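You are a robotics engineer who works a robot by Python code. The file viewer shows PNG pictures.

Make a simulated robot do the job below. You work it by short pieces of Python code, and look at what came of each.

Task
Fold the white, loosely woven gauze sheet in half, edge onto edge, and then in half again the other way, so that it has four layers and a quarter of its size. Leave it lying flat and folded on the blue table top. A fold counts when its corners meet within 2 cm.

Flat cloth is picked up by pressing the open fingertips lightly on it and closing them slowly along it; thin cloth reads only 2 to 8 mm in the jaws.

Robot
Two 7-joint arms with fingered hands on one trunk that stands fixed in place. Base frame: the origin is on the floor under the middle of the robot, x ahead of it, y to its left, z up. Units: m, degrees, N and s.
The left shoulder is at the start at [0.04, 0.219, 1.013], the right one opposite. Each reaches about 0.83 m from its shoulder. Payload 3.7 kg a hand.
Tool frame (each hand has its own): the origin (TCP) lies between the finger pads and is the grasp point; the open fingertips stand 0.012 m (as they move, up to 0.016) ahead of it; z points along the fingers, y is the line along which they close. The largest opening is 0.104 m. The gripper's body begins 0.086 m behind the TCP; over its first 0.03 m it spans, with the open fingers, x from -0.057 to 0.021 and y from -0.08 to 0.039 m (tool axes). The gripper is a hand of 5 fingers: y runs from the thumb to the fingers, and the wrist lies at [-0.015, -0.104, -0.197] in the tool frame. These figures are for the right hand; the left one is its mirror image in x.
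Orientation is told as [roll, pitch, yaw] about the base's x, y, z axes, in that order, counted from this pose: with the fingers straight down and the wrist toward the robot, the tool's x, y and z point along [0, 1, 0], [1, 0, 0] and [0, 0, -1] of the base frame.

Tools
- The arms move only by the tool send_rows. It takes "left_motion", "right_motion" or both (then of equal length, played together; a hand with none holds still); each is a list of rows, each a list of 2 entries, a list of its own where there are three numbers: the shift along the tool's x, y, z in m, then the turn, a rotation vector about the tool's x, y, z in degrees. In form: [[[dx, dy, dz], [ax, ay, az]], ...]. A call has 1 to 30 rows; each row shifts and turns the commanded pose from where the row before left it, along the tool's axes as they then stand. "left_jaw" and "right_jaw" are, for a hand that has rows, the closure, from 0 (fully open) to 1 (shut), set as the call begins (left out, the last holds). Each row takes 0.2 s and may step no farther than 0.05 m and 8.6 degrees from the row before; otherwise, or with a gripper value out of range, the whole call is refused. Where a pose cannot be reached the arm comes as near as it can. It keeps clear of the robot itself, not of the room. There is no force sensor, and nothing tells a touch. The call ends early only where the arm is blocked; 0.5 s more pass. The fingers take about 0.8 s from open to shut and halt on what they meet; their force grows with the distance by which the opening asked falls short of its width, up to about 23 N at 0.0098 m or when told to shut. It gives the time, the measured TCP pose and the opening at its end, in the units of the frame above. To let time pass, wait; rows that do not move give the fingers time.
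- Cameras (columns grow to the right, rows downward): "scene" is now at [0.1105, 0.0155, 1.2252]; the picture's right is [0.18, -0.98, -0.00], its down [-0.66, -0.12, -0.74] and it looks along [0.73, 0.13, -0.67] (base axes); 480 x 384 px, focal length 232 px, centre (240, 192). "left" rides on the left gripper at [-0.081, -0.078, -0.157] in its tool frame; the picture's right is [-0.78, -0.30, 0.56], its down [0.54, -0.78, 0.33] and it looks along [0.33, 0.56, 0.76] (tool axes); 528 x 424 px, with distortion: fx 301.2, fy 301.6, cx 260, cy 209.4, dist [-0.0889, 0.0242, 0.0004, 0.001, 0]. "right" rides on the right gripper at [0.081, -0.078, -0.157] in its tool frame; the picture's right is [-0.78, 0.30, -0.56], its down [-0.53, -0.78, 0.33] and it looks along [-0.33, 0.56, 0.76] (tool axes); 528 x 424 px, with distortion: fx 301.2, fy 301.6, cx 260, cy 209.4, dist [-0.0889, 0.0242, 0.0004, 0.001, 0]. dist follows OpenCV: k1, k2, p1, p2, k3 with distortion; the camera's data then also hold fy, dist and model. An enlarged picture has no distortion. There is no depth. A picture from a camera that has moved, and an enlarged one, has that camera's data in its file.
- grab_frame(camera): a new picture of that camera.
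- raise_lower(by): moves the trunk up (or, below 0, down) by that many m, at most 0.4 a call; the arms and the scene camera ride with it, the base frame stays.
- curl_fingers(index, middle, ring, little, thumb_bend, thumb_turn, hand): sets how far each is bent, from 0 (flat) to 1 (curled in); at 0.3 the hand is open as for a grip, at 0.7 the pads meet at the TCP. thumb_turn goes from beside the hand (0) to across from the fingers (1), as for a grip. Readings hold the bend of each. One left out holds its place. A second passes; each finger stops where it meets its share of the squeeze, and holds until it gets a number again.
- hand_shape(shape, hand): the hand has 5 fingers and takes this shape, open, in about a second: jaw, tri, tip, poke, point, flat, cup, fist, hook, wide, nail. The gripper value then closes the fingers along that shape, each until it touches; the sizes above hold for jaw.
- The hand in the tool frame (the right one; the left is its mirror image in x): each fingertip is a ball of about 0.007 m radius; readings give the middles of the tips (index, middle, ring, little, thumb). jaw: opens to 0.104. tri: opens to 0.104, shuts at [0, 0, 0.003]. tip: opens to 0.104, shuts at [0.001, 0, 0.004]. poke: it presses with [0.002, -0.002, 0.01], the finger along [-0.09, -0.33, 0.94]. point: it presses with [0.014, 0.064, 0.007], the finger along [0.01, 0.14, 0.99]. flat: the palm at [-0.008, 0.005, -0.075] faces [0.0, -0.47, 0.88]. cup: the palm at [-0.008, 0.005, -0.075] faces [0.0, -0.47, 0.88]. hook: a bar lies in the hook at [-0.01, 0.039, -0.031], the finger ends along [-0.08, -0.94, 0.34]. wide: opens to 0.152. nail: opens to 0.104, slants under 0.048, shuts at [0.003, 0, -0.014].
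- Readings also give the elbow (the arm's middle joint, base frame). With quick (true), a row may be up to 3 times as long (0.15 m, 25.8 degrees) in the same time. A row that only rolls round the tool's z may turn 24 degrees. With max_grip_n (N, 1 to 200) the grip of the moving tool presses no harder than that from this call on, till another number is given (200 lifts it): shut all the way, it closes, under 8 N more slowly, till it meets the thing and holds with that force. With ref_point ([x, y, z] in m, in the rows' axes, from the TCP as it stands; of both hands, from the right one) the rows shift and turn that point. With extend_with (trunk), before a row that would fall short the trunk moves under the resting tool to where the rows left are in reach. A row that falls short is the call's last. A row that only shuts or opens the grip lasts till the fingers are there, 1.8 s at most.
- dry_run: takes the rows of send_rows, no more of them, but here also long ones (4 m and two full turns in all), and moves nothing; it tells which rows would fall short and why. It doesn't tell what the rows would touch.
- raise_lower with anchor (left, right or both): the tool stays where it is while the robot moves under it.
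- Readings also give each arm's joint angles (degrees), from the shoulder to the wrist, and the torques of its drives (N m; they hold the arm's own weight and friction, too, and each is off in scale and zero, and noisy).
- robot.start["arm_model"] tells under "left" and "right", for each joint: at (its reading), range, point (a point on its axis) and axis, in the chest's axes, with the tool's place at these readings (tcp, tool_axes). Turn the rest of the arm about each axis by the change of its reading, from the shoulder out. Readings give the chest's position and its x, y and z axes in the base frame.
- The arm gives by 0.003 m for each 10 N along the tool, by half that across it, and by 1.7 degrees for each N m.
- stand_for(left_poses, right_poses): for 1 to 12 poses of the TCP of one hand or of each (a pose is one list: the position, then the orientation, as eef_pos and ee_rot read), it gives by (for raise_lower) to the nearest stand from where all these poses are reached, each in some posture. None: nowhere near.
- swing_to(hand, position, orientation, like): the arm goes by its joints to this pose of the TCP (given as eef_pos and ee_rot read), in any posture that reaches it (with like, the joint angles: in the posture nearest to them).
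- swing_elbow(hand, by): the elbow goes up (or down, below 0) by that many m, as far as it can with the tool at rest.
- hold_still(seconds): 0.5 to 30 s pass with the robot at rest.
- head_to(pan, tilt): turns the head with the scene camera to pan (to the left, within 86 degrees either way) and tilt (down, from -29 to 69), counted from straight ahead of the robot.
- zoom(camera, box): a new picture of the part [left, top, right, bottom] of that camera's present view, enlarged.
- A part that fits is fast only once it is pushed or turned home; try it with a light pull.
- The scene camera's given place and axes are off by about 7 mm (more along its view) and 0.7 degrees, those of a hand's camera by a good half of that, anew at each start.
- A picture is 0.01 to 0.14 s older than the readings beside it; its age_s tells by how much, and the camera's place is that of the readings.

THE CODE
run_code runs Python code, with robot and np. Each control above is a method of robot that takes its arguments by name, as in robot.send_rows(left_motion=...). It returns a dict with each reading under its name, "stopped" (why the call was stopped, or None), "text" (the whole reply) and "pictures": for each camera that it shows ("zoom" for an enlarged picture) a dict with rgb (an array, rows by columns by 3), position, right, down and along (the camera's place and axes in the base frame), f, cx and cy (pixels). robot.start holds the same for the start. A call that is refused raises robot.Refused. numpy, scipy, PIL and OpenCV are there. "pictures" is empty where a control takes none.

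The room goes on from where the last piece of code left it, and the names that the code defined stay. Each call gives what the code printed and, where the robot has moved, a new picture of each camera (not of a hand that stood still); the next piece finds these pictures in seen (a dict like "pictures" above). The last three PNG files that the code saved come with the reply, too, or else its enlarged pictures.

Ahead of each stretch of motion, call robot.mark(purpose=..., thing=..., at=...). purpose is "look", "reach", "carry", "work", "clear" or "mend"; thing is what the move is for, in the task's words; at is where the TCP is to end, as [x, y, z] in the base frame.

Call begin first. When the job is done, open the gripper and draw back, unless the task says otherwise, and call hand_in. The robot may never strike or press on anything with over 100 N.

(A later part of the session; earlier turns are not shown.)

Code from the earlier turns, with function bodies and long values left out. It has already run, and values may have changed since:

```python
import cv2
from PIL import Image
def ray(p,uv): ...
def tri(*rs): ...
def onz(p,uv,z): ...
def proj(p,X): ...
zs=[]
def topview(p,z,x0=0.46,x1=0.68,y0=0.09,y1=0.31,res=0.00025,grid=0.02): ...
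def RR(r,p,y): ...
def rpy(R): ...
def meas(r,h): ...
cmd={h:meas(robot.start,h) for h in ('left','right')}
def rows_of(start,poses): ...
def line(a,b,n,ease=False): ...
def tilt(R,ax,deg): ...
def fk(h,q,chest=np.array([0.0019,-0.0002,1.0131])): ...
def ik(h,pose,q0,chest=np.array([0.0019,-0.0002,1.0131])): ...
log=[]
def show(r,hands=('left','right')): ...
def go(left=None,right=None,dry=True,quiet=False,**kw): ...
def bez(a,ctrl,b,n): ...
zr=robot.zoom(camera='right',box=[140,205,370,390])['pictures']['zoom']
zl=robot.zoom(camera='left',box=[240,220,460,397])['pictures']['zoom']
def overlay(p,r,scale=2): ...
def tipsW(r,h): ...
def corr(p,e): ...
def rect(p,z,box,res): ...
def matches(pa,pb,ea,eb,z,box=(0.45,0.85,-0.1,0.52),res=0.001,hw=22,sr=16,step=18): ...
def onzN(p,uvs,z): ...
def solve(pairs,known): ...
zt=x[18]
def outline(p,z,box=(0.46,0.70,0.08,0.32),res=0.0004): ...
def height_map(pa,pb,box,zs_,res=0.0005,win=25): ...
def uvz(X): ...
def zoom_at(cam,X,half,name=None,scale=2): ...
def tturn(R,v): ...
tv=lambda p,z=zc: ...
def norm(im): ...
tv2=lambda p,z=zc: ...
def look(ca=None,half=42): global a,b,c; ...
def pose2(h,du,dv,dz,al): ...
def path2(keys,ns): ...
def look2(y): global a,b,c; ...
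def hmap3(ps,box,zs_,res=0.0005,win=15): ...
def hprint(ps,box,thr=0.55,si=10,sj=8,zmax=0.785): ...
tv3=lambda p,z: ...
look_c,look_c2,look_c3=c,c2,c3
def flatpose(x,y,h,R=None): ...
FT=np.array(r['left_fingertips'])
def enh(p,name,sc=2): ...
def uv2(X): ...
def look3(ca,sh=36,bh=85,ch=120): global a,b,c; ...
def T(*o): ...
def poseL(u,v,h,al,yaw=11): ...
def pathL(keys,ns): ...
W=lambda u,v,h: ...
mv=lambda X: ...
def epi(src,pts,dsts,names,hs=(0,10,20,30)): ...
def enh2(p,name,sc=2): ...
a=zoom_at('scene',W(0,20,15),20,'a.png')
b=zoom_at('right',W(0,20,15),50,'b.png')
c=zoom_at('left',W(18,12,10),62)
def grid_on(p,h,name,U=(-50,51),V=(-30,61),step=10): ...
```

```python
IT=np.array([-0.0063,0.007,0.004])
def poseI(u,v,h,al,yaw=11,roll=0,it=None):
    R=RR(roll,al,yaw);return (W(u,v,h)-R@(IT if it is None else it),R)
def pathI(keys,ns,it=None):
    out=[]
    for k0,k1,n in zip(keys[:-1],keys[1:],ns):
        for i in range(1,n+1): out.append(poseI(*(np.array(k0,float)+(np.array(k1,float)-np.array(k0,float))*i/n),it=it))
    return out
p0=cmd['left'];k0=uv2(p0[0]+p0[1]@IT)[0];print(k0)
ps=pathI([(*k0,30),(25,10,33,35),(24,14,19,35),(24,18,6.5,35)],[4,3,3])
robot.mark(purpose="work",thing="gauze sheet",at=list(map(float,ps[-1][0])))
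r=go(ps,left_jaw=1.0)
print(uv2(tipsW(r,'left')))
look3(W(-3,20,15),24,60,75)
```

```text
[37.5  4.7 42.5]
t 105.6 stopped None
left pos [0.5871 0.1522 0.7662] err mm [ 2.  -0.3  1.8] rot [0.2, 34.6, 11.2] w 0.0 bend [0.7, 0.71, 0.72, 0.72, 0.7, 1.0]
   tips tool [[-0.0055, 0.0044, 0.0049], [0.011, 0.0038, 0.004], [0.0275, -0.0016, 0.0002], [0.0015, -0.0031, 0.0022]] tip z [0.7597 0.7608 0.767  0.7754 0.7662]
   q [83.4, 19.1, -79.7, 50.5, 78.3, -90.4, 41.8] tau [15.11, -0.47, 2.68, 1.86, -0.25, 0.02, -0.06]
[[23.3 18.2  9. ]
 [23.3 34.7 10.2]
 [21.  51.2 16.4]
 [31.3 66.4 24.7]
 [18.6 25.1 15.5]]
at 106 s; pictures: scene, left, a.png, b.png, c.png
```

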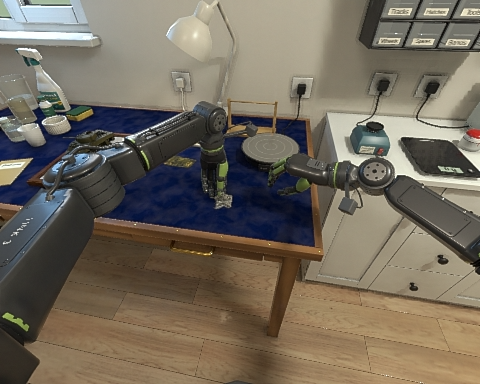

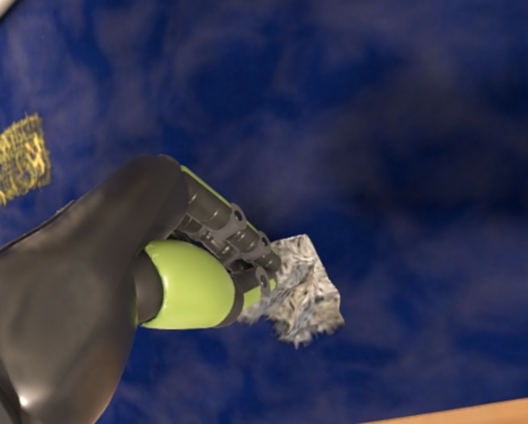

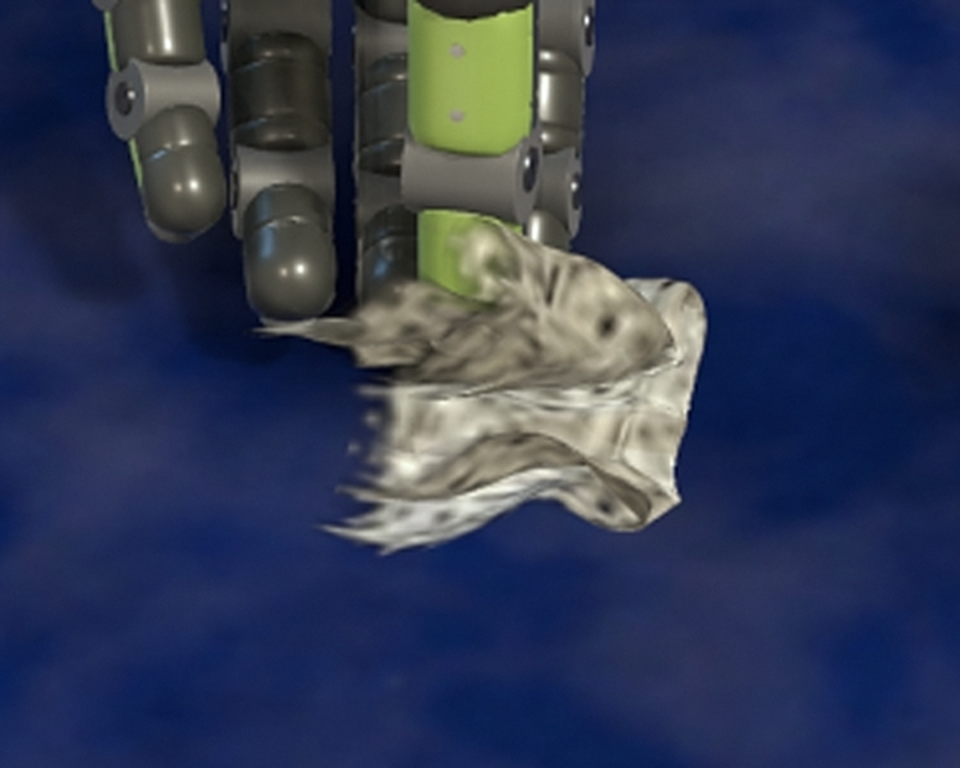

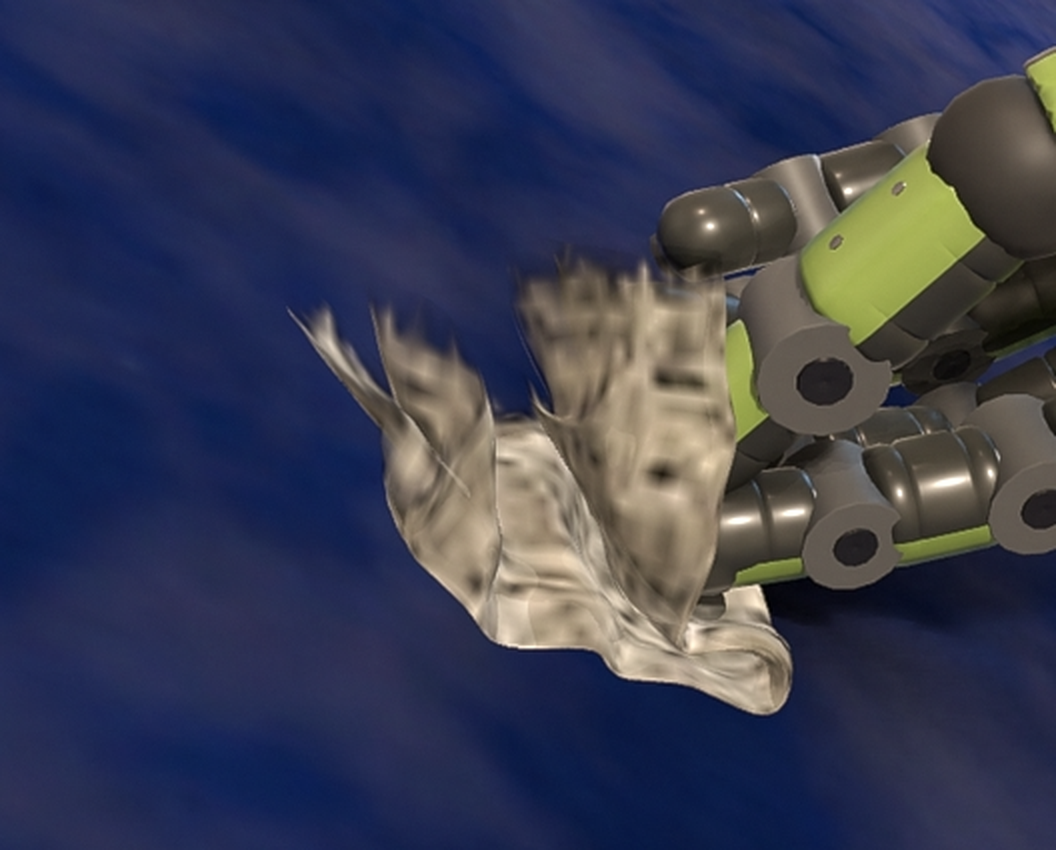

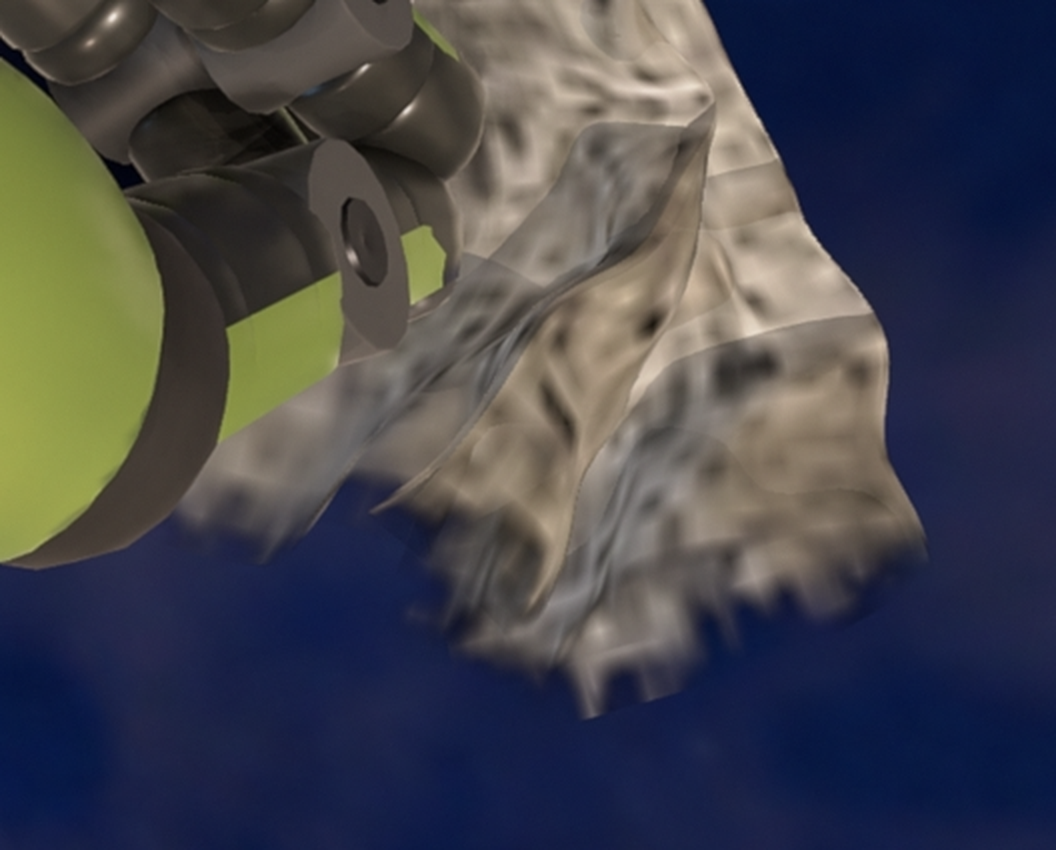

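```python
IT2=np.array([-0.0055,0.0044,0.0049])
p0=cmd['left'];k0=uv2(p0[0]+p0[1]@IT2)[0];print(k0)
ps=pathI([(*k0,35),(k0[0]+0.5,k0[1],7.0,1)],[6],it=IT2)
robot.mark(purpose="work",thing="gauze sheet",at=list(map(float,ps[-1][0])))
r=go(ps)
print(uv2(tipsW(r,'left')))
look3(W(-3,20,15),24,60,75)
```

```text
[21.4 18.8  7.3]
t 107.7 stopped None
left pos [0.581  0.1504 0.7646] err mm [-1.2 -1.5  2. ] rot [-0.1, 0.7, 11.2] w 0.0 bend [0.7, 0.71, 0.72, 0.72, 0.7, 1.0]
   tips tool [[-0.0055, 0.0044, 0.0049], [0.011, 0.0038, 0.004], [0.0275, -0.0016, 0.0002], [0.0015, -0.0031, 0.0022]] tip z [0.7597 0.7605 0.7644 0.777  0.7624]
   q [80.8, 35.2, -86.0, 94.1, 47.6, -77.4, 74.1] tau [13.1, -0.83, 4.15, 1.31, -0.7, -0.02, -0.01]
[[20.5 17.6  9. ]
 [19.8 34.1  9.9]
 [14.4 50.5 13.8]
 [18.3 65.9 26.4]
 [13.  24.5 11.8]]
at 108 s; pictures: scene, left, a.png, b.png, c.png
```

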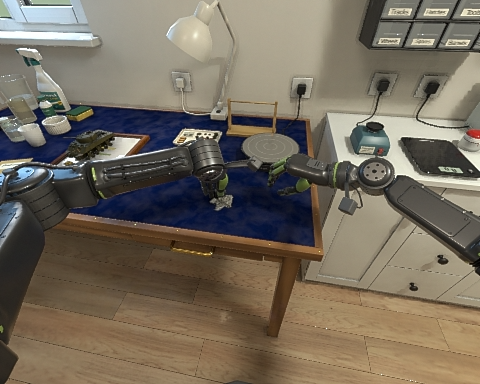

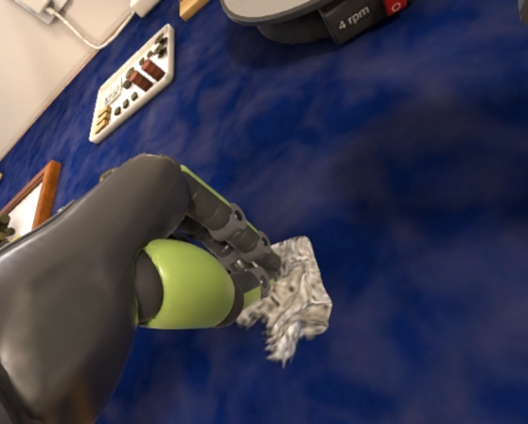

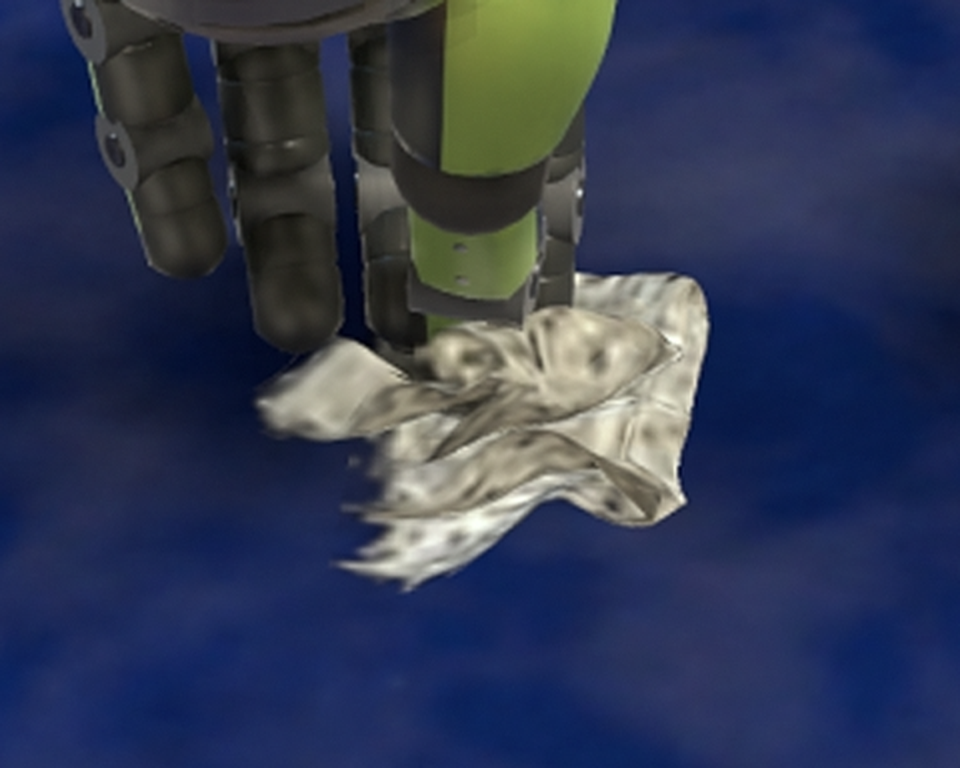

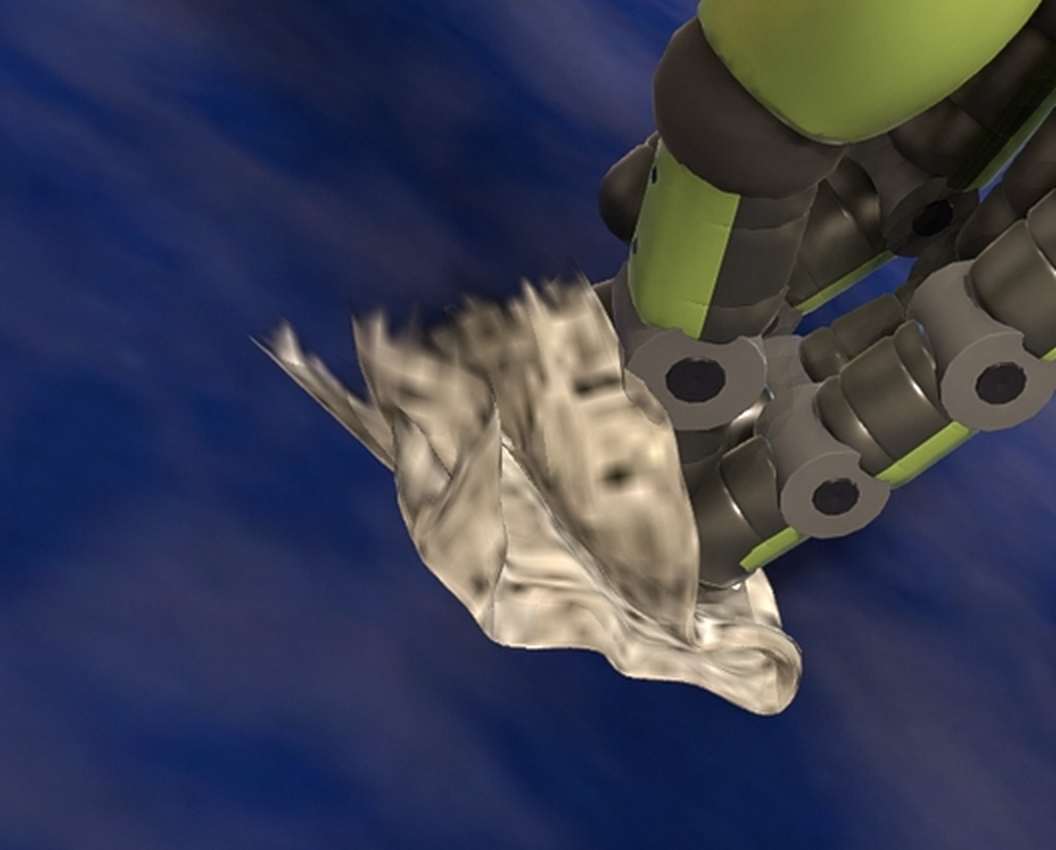

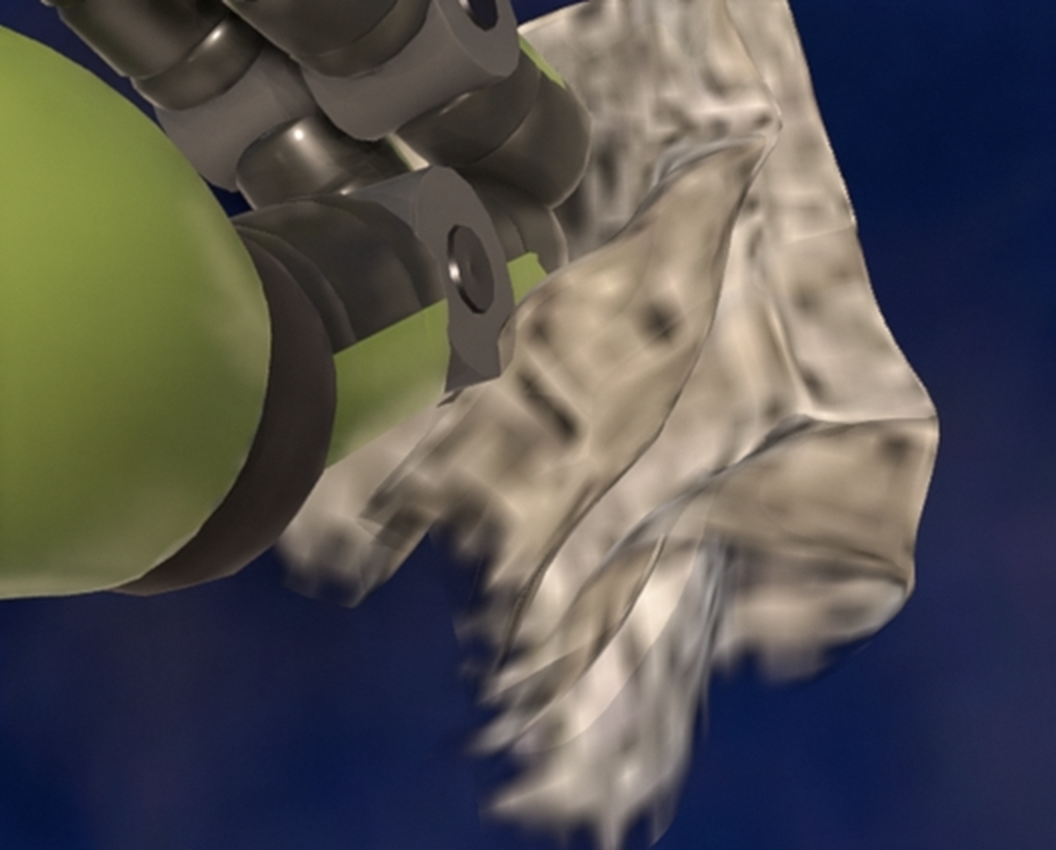

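```python
a=zoom_at('scene',W(-10,22,18),18,'a.png');b=zoom_at('right',W(-8,20,18),44,'b.png');c=zoom_at('left',W(-10,22,18),62,'c.png')
```

```text
at 108 s; pictures: a.png, b.png, c.png
```

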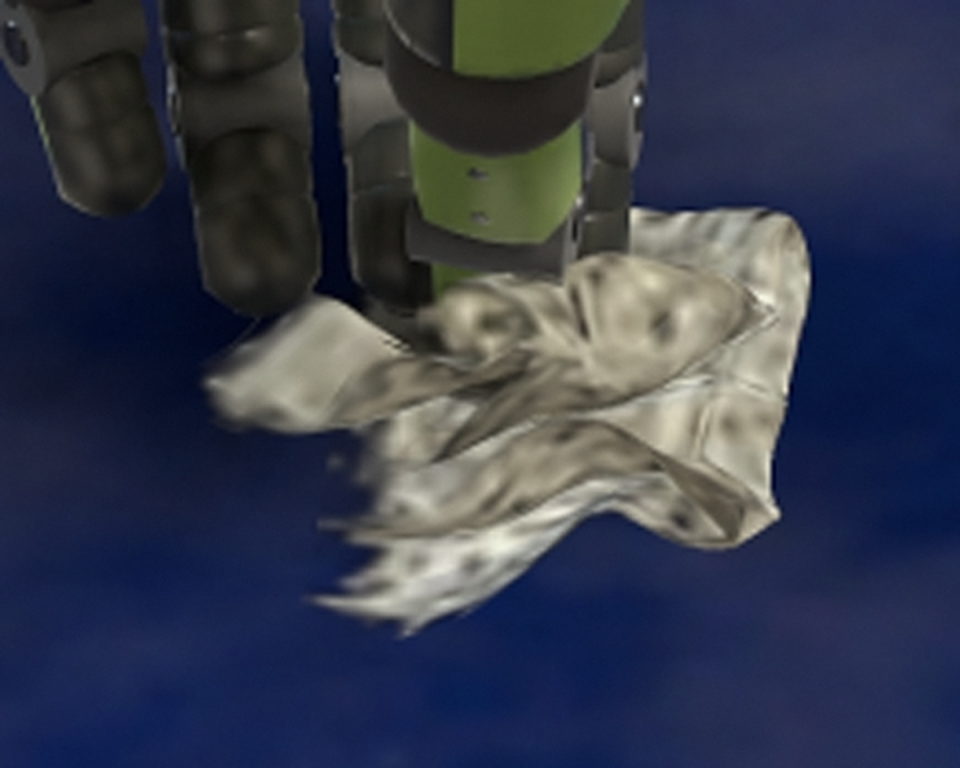

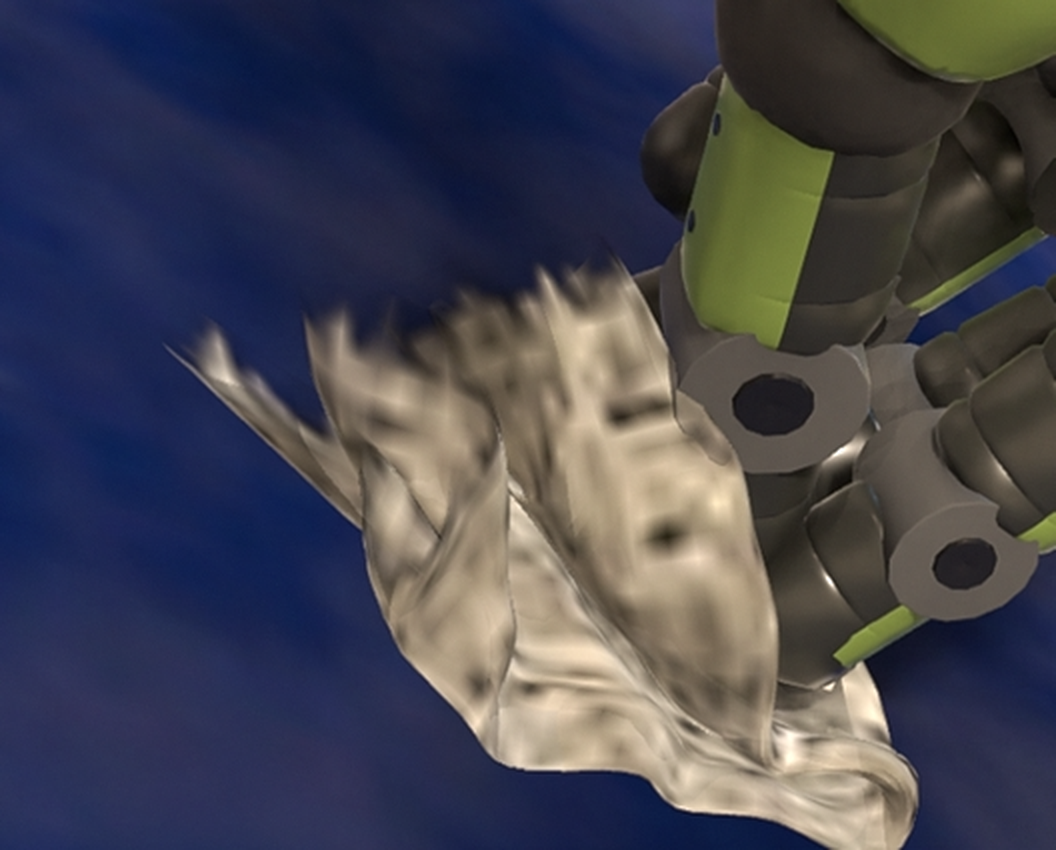

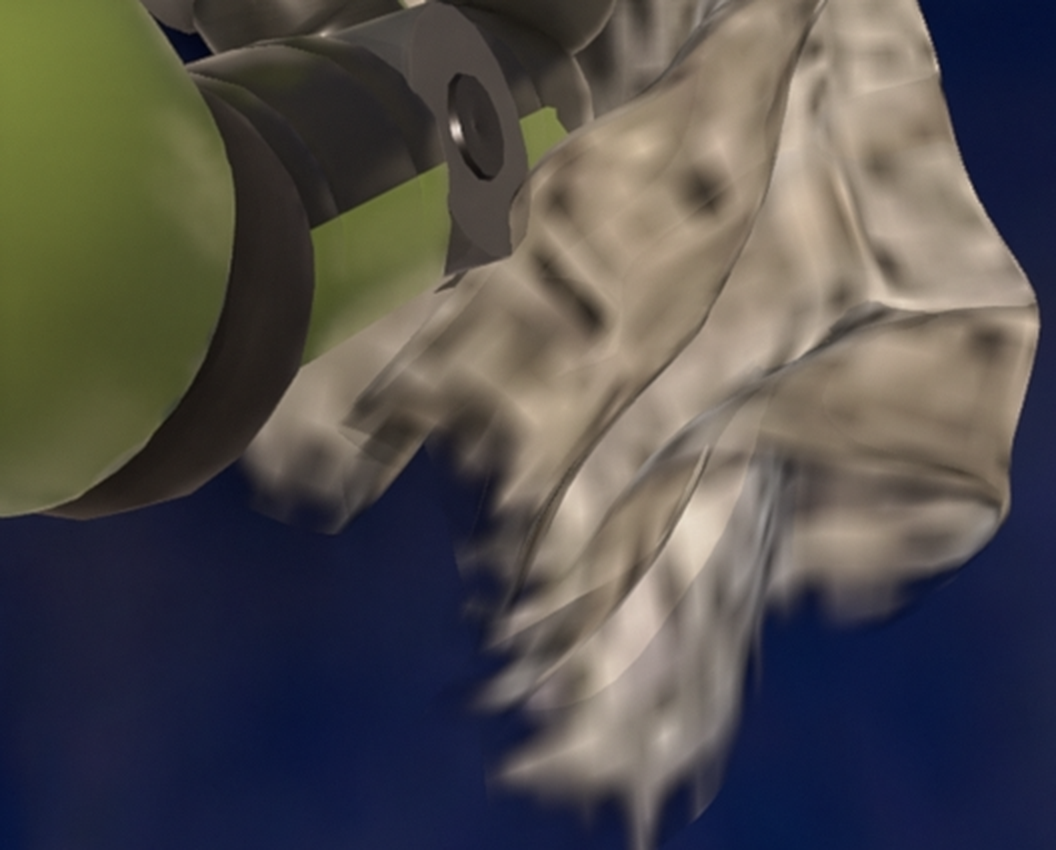

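```python
print('wall tip',T((a,(440,295)),(b,(603,240)),(c,(342,425))))
print('foot?',T((a,(520,360)),(b,(540,265)),(c,(497,490))))
print('near-top',T((a,(205,385)),(c,(245,462))),T((a,(240,430)),(c,(335,533))))
print('near-lower',T((a,(440,458)),(c,(497,625))),T((a,(440,458)),(b,(440,310))))
print('far A',T((a,(403,637)),(b,(165,345)),(c,(645,850))))
print('far A2',T((a,(307,598)),(b,(212,320)),(c,(495,778))))
print('far B',T((a,(320,524)),(b,(305,315)),(c,(470,708))))
print('far crease end',T((a,(725,548)),(b,(400,645)),(c,(1003,520))))
print('far crease bend',T((a,(779,515)),(b,(500,762)),(c,(1037,305))))
print('hump lower',T((a,(590,420)),(b,(497,420)),(c,(700,450))))
print('hump top',T((a,(600,512)),(b,(362,520)),(c,(765,600))))
print('dark spot',T((a,(660,322)),(b,(665,537)),(c,(703,192))))
print('dark line',T((a,(578,305)),(b,(638,410)),(c,(568,290))))
print('kink',T((a,(775,315)),(b,(770,760))))
```

```text
wall tip (array([-9.3, 27.3, 33. ]), array([0.9, 0.9, 0.4]))
foot? (array([-17.7,  18.8,  32.5]), array([1.5, 1.4, 1.1]))
near-top (array([ 1.2, 54.3,  7.4]), array([1.5, 1.5])) (array([-6. , 49.4,  6.9]), array([2.4, 2.4]))
near-lower (array([-21.2,  28. ,  19.9]), array([0.2, 0.2])) (array([-19. ,  27.9,  20.5]), array([2., 2.]))
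far A (array([-34.8,  31.1,   7.7]), array([0.8, 0.9, 1.2]))
far A2 (array([-26.7,  42. ,   5.1]), array([0.6, 0.7, 1. ]))
far B (array([-21.7,  39.8,  10.1]), array([1.4, 0.9, 1.8]))
far crease end (array([-24.5,  -2.4,   8.9]), array([0.9, 2.1, 1.8]))
far crease bend (array([-13.2,  -7.8,   2.8]), array([1. , 1.6, 1.2]))
hump lower (array([-17.5,  11.2,  21.9]), array([1.1, 1. , 1.6]))
hump top (array([-23.7,  11.8,  11.9]), array([1.4, 2. , 2.2]))
dark spot (array([-2.5,  4.6, 20.6]), array([0.8, 0.3, 1. ]))
dark line (array([-6. , 13. , 26.7]), array([0.7, 0.3, 0.9]))
kink (array([12.1, -6.4,  8.3]), array([0.4, 0.4]))
at 108 s; pictures: none, as the robot has not moved
```

```python
robot.mark(purpose="work",thing="gauze sheet",at=list(map(float,cmd['left'][0])))
r=robot.curl_fingers(thumb_bend=0.58,thumb_turn=0.93,hand='left');log.append(r);show(r,['left'])
print(uv2(tipsW(r,'left')))
a=zoom_at('scene',W(-10,20,18),22,'a.png');b=zoom_at('right',W(-8,18,18),52,'b.png');c=zoom_at('left',W(-10,20,18),80,'c.png')
```

```text
t 109.1 stopped None
left pos [0.581  0.1502 0.7646] err mm [-1.2 -1.7  2. ] rot [-0.1, 0.8, 11.2] w 0.0011 bend [0.72, 0.71, 0.72, 0.72, 0.65, 0.97]
   tips tool [[-0.0053, -0.0012, 0.0017], [0.0112, 0.0034, 0.0029], [0.0275, -0.0016, 0.0002], [-0.0085, -0.0169, 0.0026]] tip z [0.7629 0.7616 0.7644 0.777  0.7623]
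   q [80.8, 35.1, -86.0, 94.0, 47.7, -77.5, 74.0] tau [13.46, -0.69, 4.06, 1.36, -0.64, 0.1, -0.03]
[[14.9 17.5 12.3]
 [19.4 34.1 11. ]
 [14.4 50.4 13.8]
 [18.3 65.7 26.4]
 [-0.8 14.3 11.6]]
at 110 s; pictures: scene, left, a.png, b.png, c.png
```

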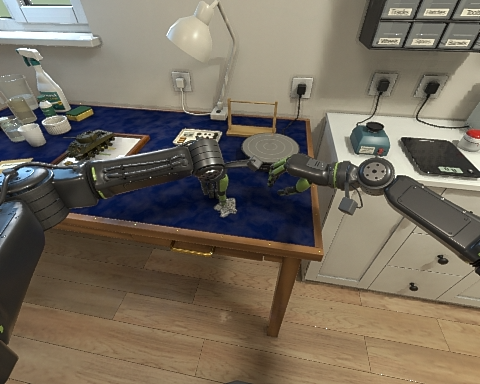

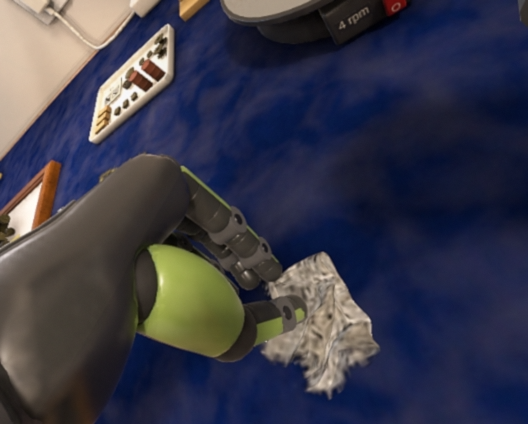

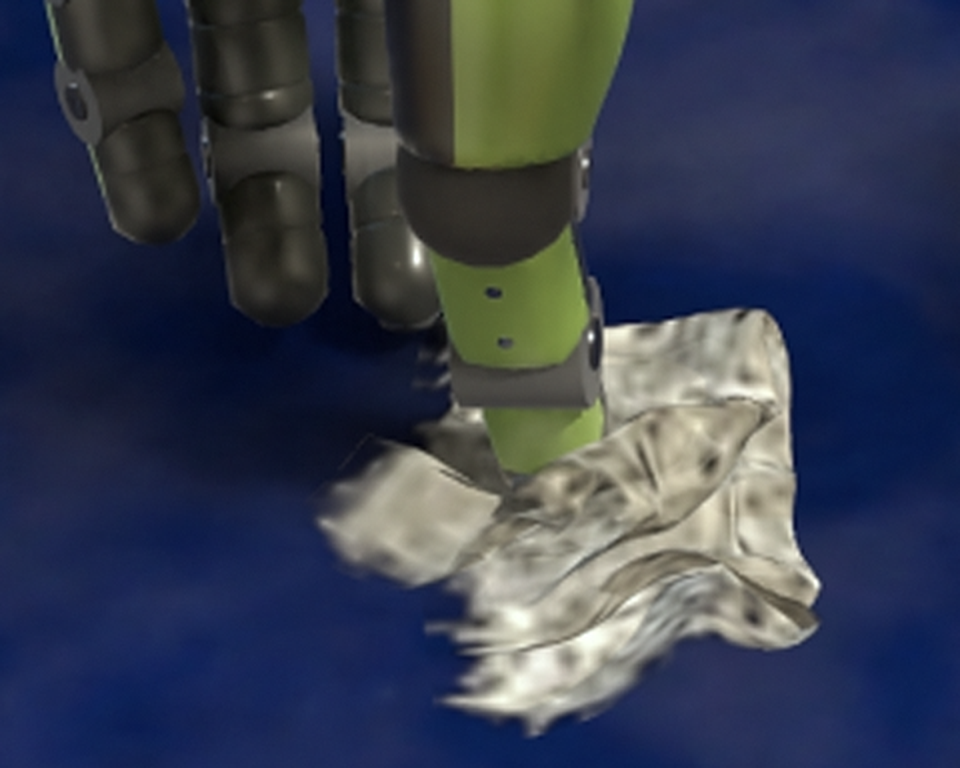

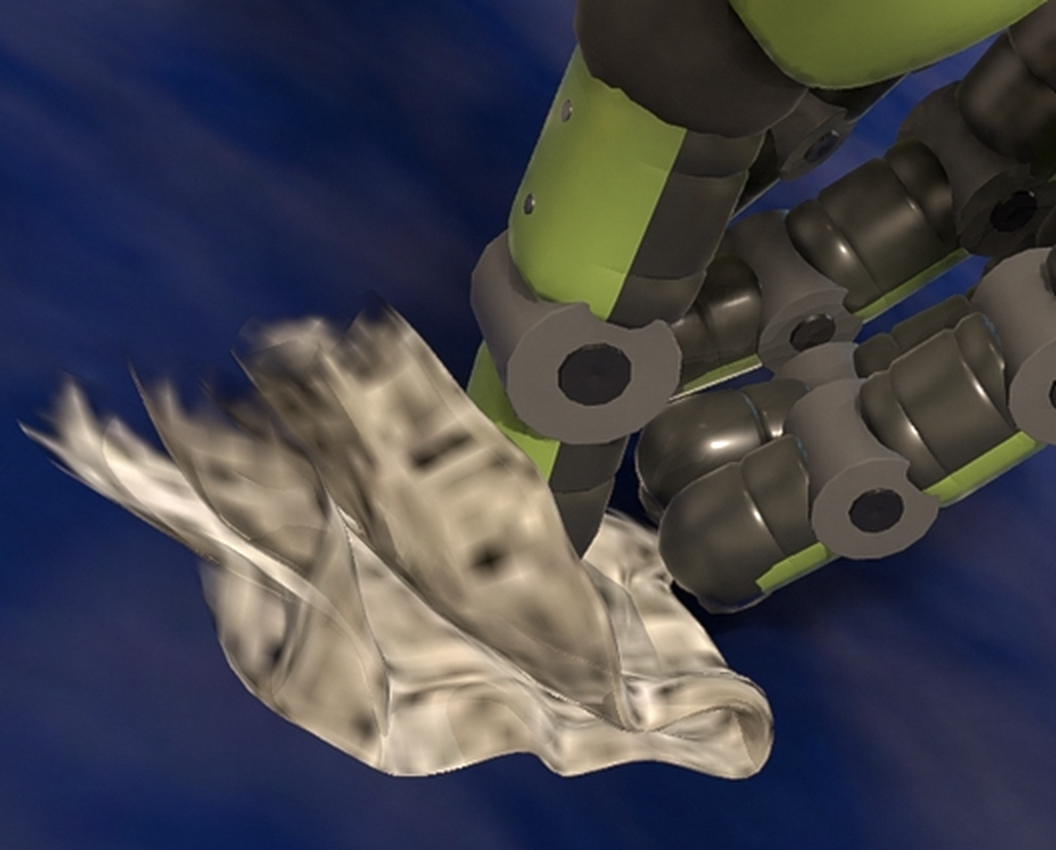

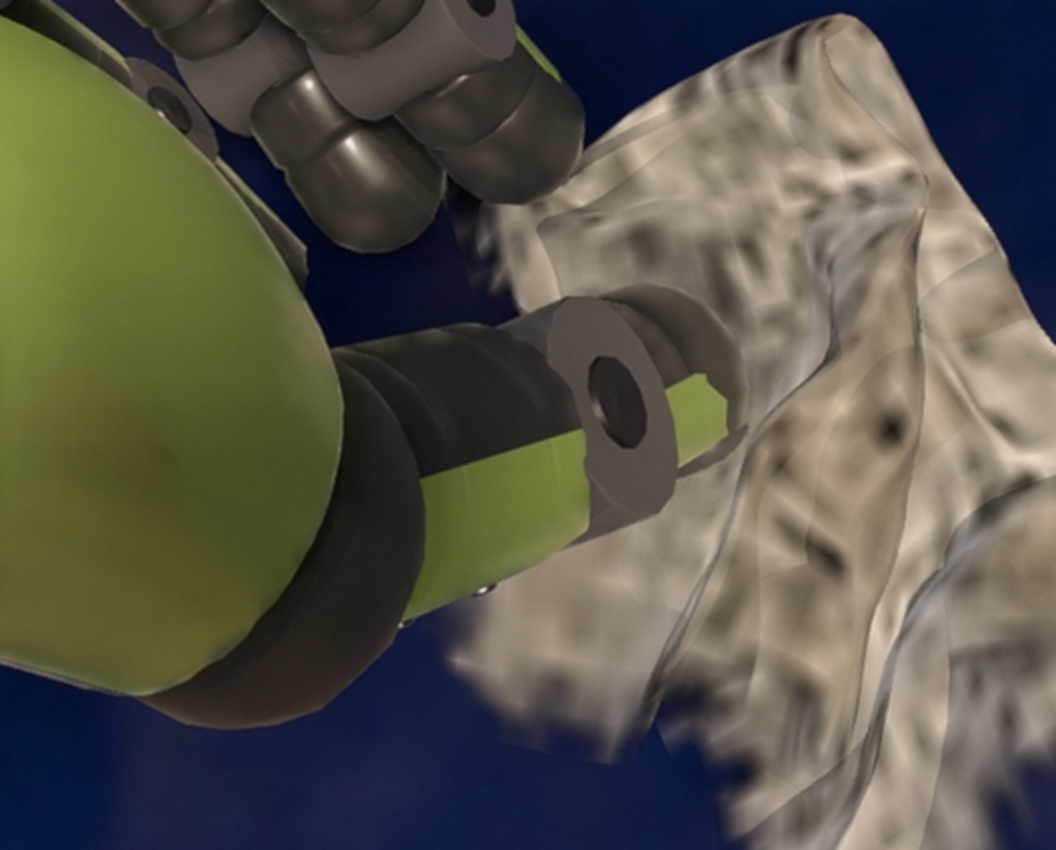

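```python
a=zoom_at('scene',W(-20,10,14),19,'a.png');b=zoom_at('right',W(-18,8,14),48,'b.png');c=zoom_at('left',W(-22,10,14),85,'c.png')
```

```text
at 110 s; pictures: a.png, b.png, c.png
```

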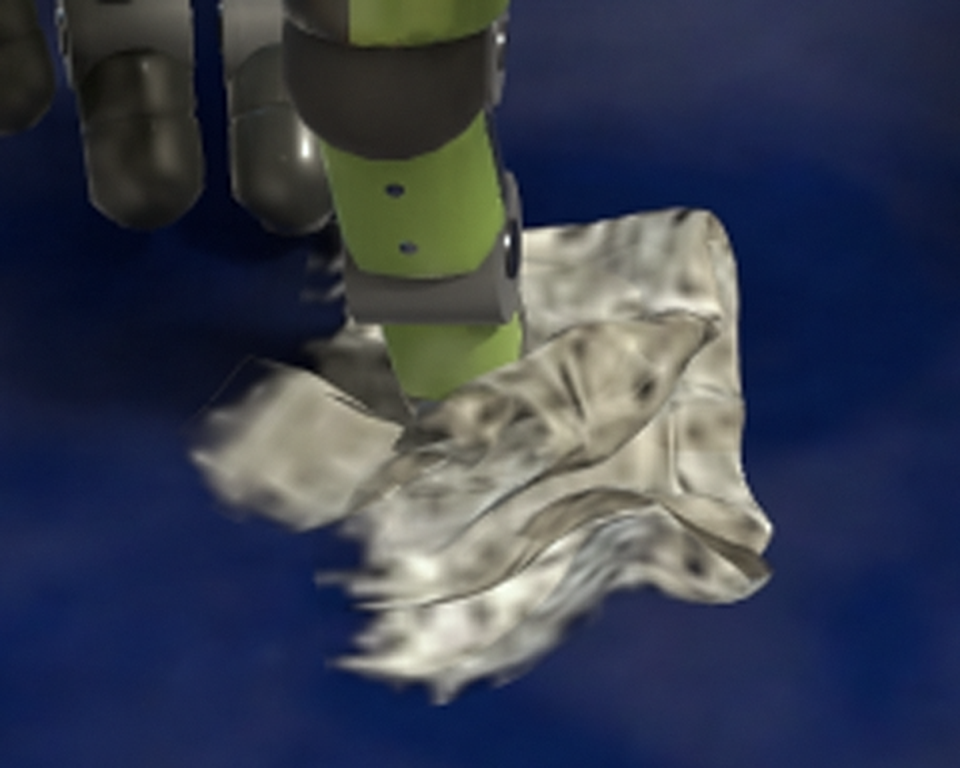

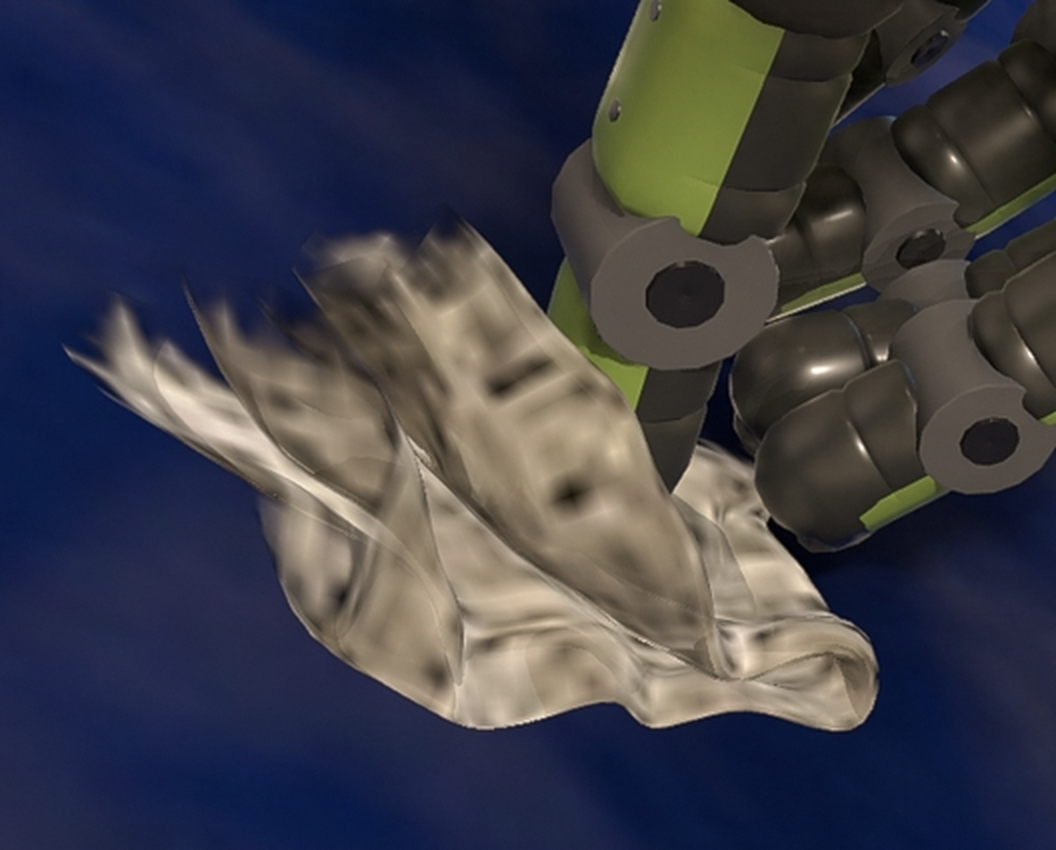

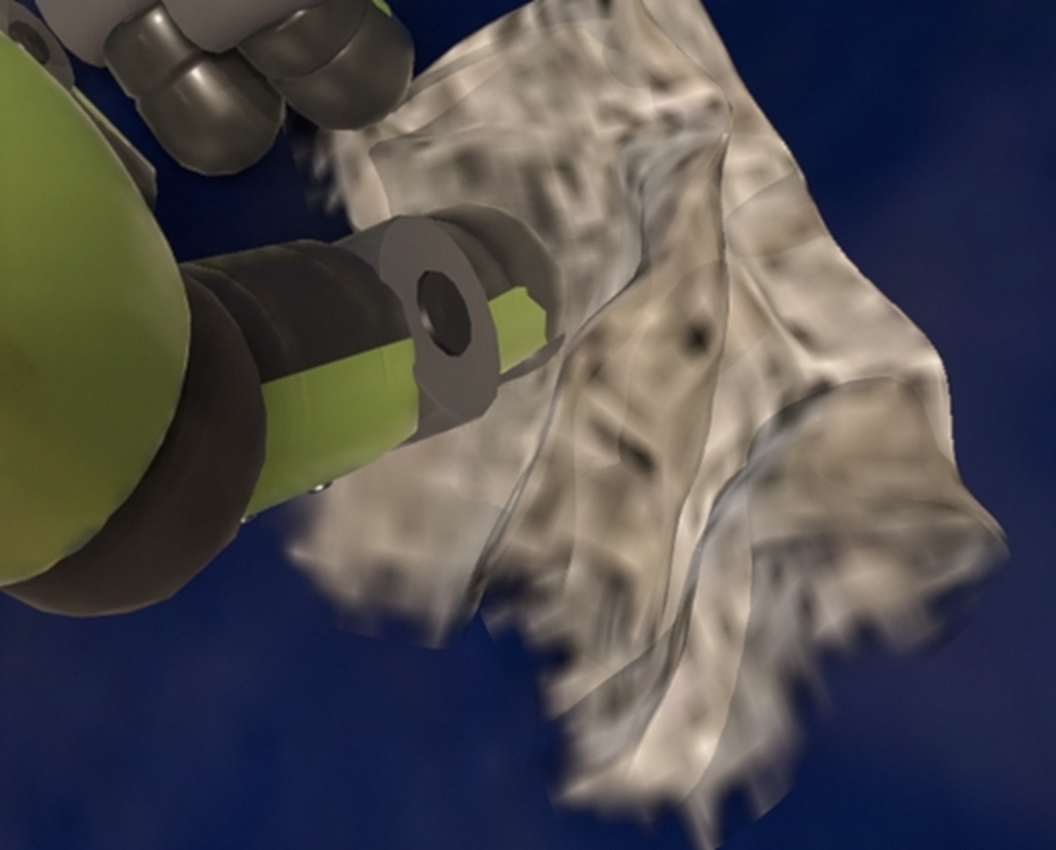

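```python
print('wall tip',T((a,(405,420)),(b,(452,208)),(c,(478,600))))
print('foot?',T((b,(390,265)),(c,(570,640))),T((b,(293,268)),(c,(620,680))))
print('near-top',T((a,(190,455)),(c,(287,548))),T((a,(300,530)),(c,(437,647))))
print('pleat',T((a,(255,358)),(b,(385,235))))
print('far A',T((a,(440,703)),(b,(63,347)),(c,(712,850))))
print('far A2',T((a,(328,663)),(b,(113,295)),(c,(553,800))))
print('far B',T((a,(316,578)),(b,(183,280)),(c,(550,717))))
print('far crease end',T((a,(768,580)),(b,(335,640)),(c,(1007,545))))
print('far crease bend',T((a,(771,530)),(b,(480,727)),(c,(943,362))))
print('hump lower',T((a,(600,490)),(b,(395,410)),(c,(715,510))))
print('dark spot',T((a,(645,387)),(b,(570,495)),(c,(697,337))))
print('dark line',T((a,(570,388)),(b,(520,377)),(c,(622,446))))
print('kink',T((a,(718,320)),(b,(735,678)),(c,(730,110))))
print('fold crease end',T((a,(715,213)),(b,(875,680))))
print('fold free end',uv2(onz(c,np.array((287,120))/2,zt+0.005)))
grid_on(c,8,'c.png',U=(-70,31),V=(-40,61));grid_on(a,8,'a.png',U=(-70,31),V=(-40,61))
```

```text
wall tip (array([-34.8,  15.6,  26.9]), array([2.1, 2.5, 2. ]))
foot? (array([-40.3,   6.9,  26.7]), array([0.5, 0.5])) (array([-45.2,   7.2,  22.5]), array([1.3, 1.3]))
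near-top (array([-22. ,  42.4,   6.6]), array([0.3, 0.3])) (array([-35.2,  29.3,   8.1]), array([0.5, 0.5]))
pleat (array([-23.1,  34.5,  16.4]), array([4.7, 4.7]))
far A (array([-56.7,  13.1,   4.9]), array([0.8, 0.8, 1.1]))
far A2 (array([-49.4,  25.8,   3.3]), array([0.5, 0.6, 0.6]))
far B (array([-43.6,  24.9,   7.3]), array([3.2, 1.3, 3.7]))
far crease end (array([-43.8, -22.1,   9. ]), array([0.8, 1.5, 1.1]))
far crease bend (array([-29.3, -22.7,   2.9]), array([1.6, 2.6, 1.4]))
hump lower (array([-36.9,  -3.4,  17.6]), array([1.2, 1.5, 1.7]))
dark spot (array([-23.3,  -8.6,  18.5]), array([0.7, 0.7, 0.6]))
dark line (array([-29. ,  -0.9,  23.9]), array([0.7, 0.6, 0.8]))
kink (array([ -4.8, -17. ,   9.8]), array([1.1, 1.2, 1.2]))
fold crease end (array([ 10.6, -15.6,  12.1]), array([0.4, 0.4]))
fold free end [[16.9 28.   5. ]]
at 110 s; pictures: c.png, a.png
```

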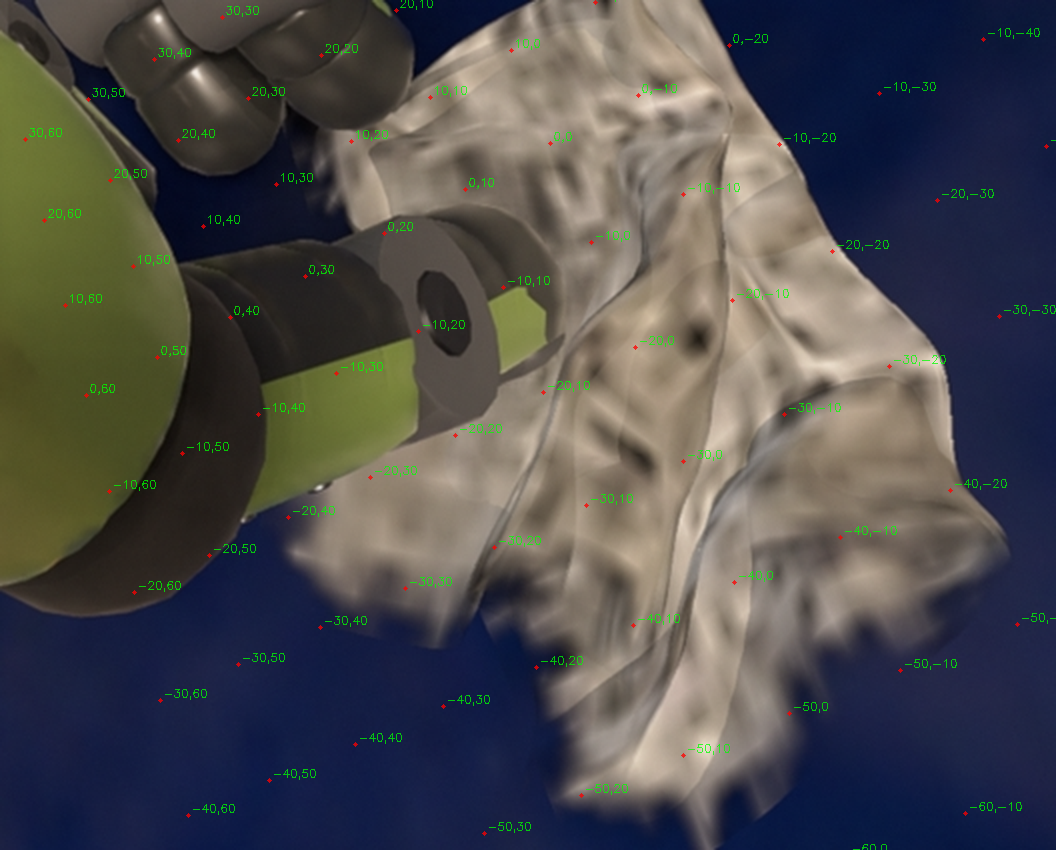

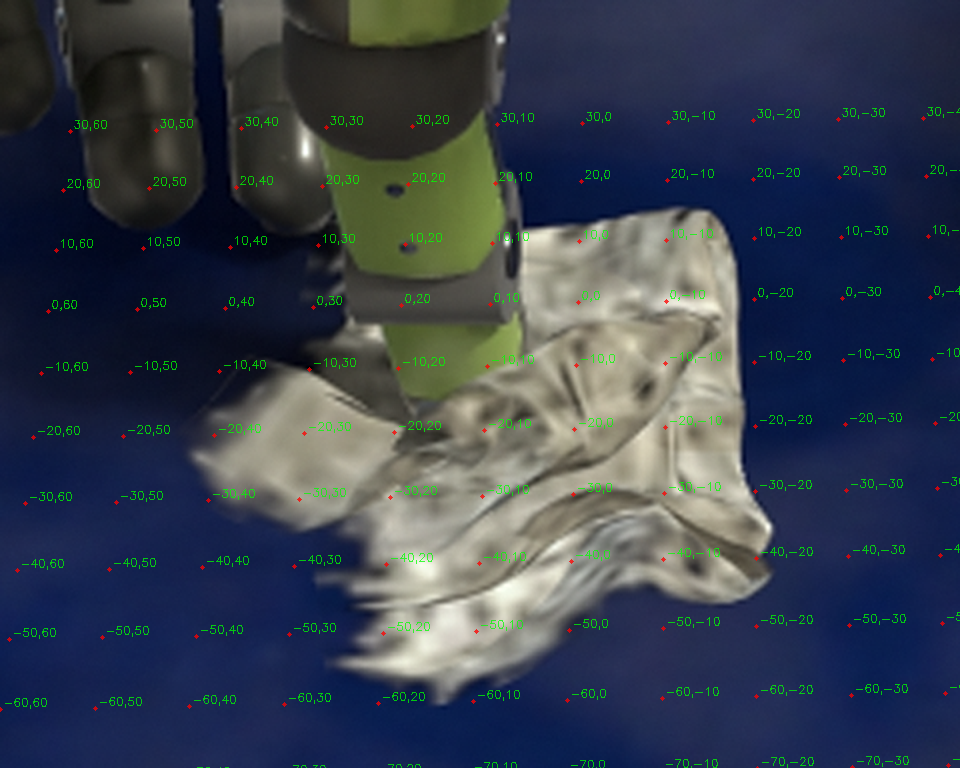

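```python
import os,glob,time
print(os.getcwd(),[(f,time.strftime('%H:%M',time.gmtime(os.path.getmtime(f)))) for f in sorted(glob.glob('*.png'),key=os.path.getmtime)])
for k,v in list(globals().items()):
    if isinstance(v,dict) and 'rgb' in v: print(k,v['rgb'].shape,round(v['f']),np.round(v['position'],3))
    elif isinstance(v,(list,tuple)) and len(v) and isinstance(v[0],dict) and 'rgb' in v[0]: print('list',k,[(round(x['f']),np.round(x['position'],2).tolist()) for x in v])
print([(r['time_s'],list(r['pictures'].keys())) for r in log])
```

```text
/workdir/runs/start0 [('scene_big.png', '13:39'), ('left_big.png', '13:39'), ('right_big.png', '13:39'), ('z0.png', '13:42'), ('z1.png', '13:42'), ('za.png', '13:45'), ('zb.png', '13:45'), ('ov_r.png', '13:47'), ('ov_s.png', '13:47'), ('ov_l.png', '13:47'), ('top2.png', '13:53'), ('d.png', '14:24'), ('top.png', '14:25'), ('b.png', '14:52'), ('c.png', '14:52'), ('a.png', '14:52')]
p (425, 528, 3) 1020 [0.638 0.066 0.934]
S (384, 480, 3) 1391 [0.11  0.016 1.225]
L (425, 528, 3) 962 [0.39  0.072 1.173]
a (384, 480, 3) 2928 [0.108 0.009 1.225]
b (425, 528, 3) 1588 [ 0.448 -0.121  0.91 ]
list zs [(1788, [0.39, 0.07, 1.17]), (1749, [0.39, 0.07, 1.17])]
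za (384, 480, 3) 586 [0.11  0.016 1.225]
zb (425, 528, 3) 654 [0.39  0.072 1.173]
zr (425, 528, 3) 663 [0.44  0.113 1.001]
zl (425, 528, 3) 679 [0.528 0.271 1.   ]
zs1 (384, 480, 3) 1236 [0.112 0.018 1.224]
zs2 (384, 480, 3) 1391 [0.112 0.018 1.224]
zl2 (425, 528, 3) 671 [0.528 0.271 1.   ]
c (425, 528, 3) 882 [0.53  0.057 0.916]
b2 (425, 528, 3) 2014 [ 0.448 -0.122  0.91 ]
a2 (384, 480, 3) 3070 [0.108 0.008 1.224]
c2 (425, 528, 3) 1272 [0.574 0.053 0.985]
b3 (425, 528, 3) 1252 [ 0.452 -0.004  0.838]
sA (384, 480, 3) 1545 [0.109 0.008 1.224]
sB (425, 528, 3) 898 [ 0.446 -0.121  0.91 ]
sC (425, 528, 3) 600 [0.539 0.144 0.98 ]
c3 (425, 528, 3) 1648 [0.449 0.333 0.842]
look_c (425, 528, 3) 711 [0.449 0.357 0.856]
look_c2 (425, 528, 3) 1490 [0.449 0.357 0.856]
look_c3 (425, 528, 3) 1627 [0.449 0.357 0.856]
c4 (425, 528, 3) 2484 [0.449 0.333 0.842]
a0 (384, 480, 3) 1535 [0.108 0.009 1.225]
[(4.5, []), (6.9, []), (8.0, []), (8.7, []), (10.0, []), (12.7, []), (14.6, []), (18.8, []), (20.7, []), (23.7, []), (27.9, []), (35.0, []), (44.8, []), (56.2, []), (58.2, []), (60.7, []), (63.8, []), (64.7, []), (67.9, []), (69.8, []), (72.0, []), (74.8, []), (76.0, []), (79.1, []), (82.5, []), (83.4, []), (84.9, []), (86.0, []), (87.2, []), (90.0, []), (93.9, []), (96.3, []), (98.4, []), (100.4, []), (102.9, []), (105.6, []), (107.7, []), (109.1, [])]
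at 110 s; pictures: none, as the robot has not moved
```

```python
def sv(im,name,sc=2): Image.fromarray(im).resize((im.shape[1]*sc,im.shape[0]*sc),Image.LANCZOS).save(name)
sv(np.hstack([zr['rgb'],zl['rgb']]),'d.png',2)
sv(np.hstack([look_c2['rgb'],look_c3['rgb']]),'e.png',2)
sv(np.hstack([zs[0]['rgb'],zs[1]['rgb']]),'f.png',2)
```

```text
at 110 s; pictures: none, as the robot has not moved
```

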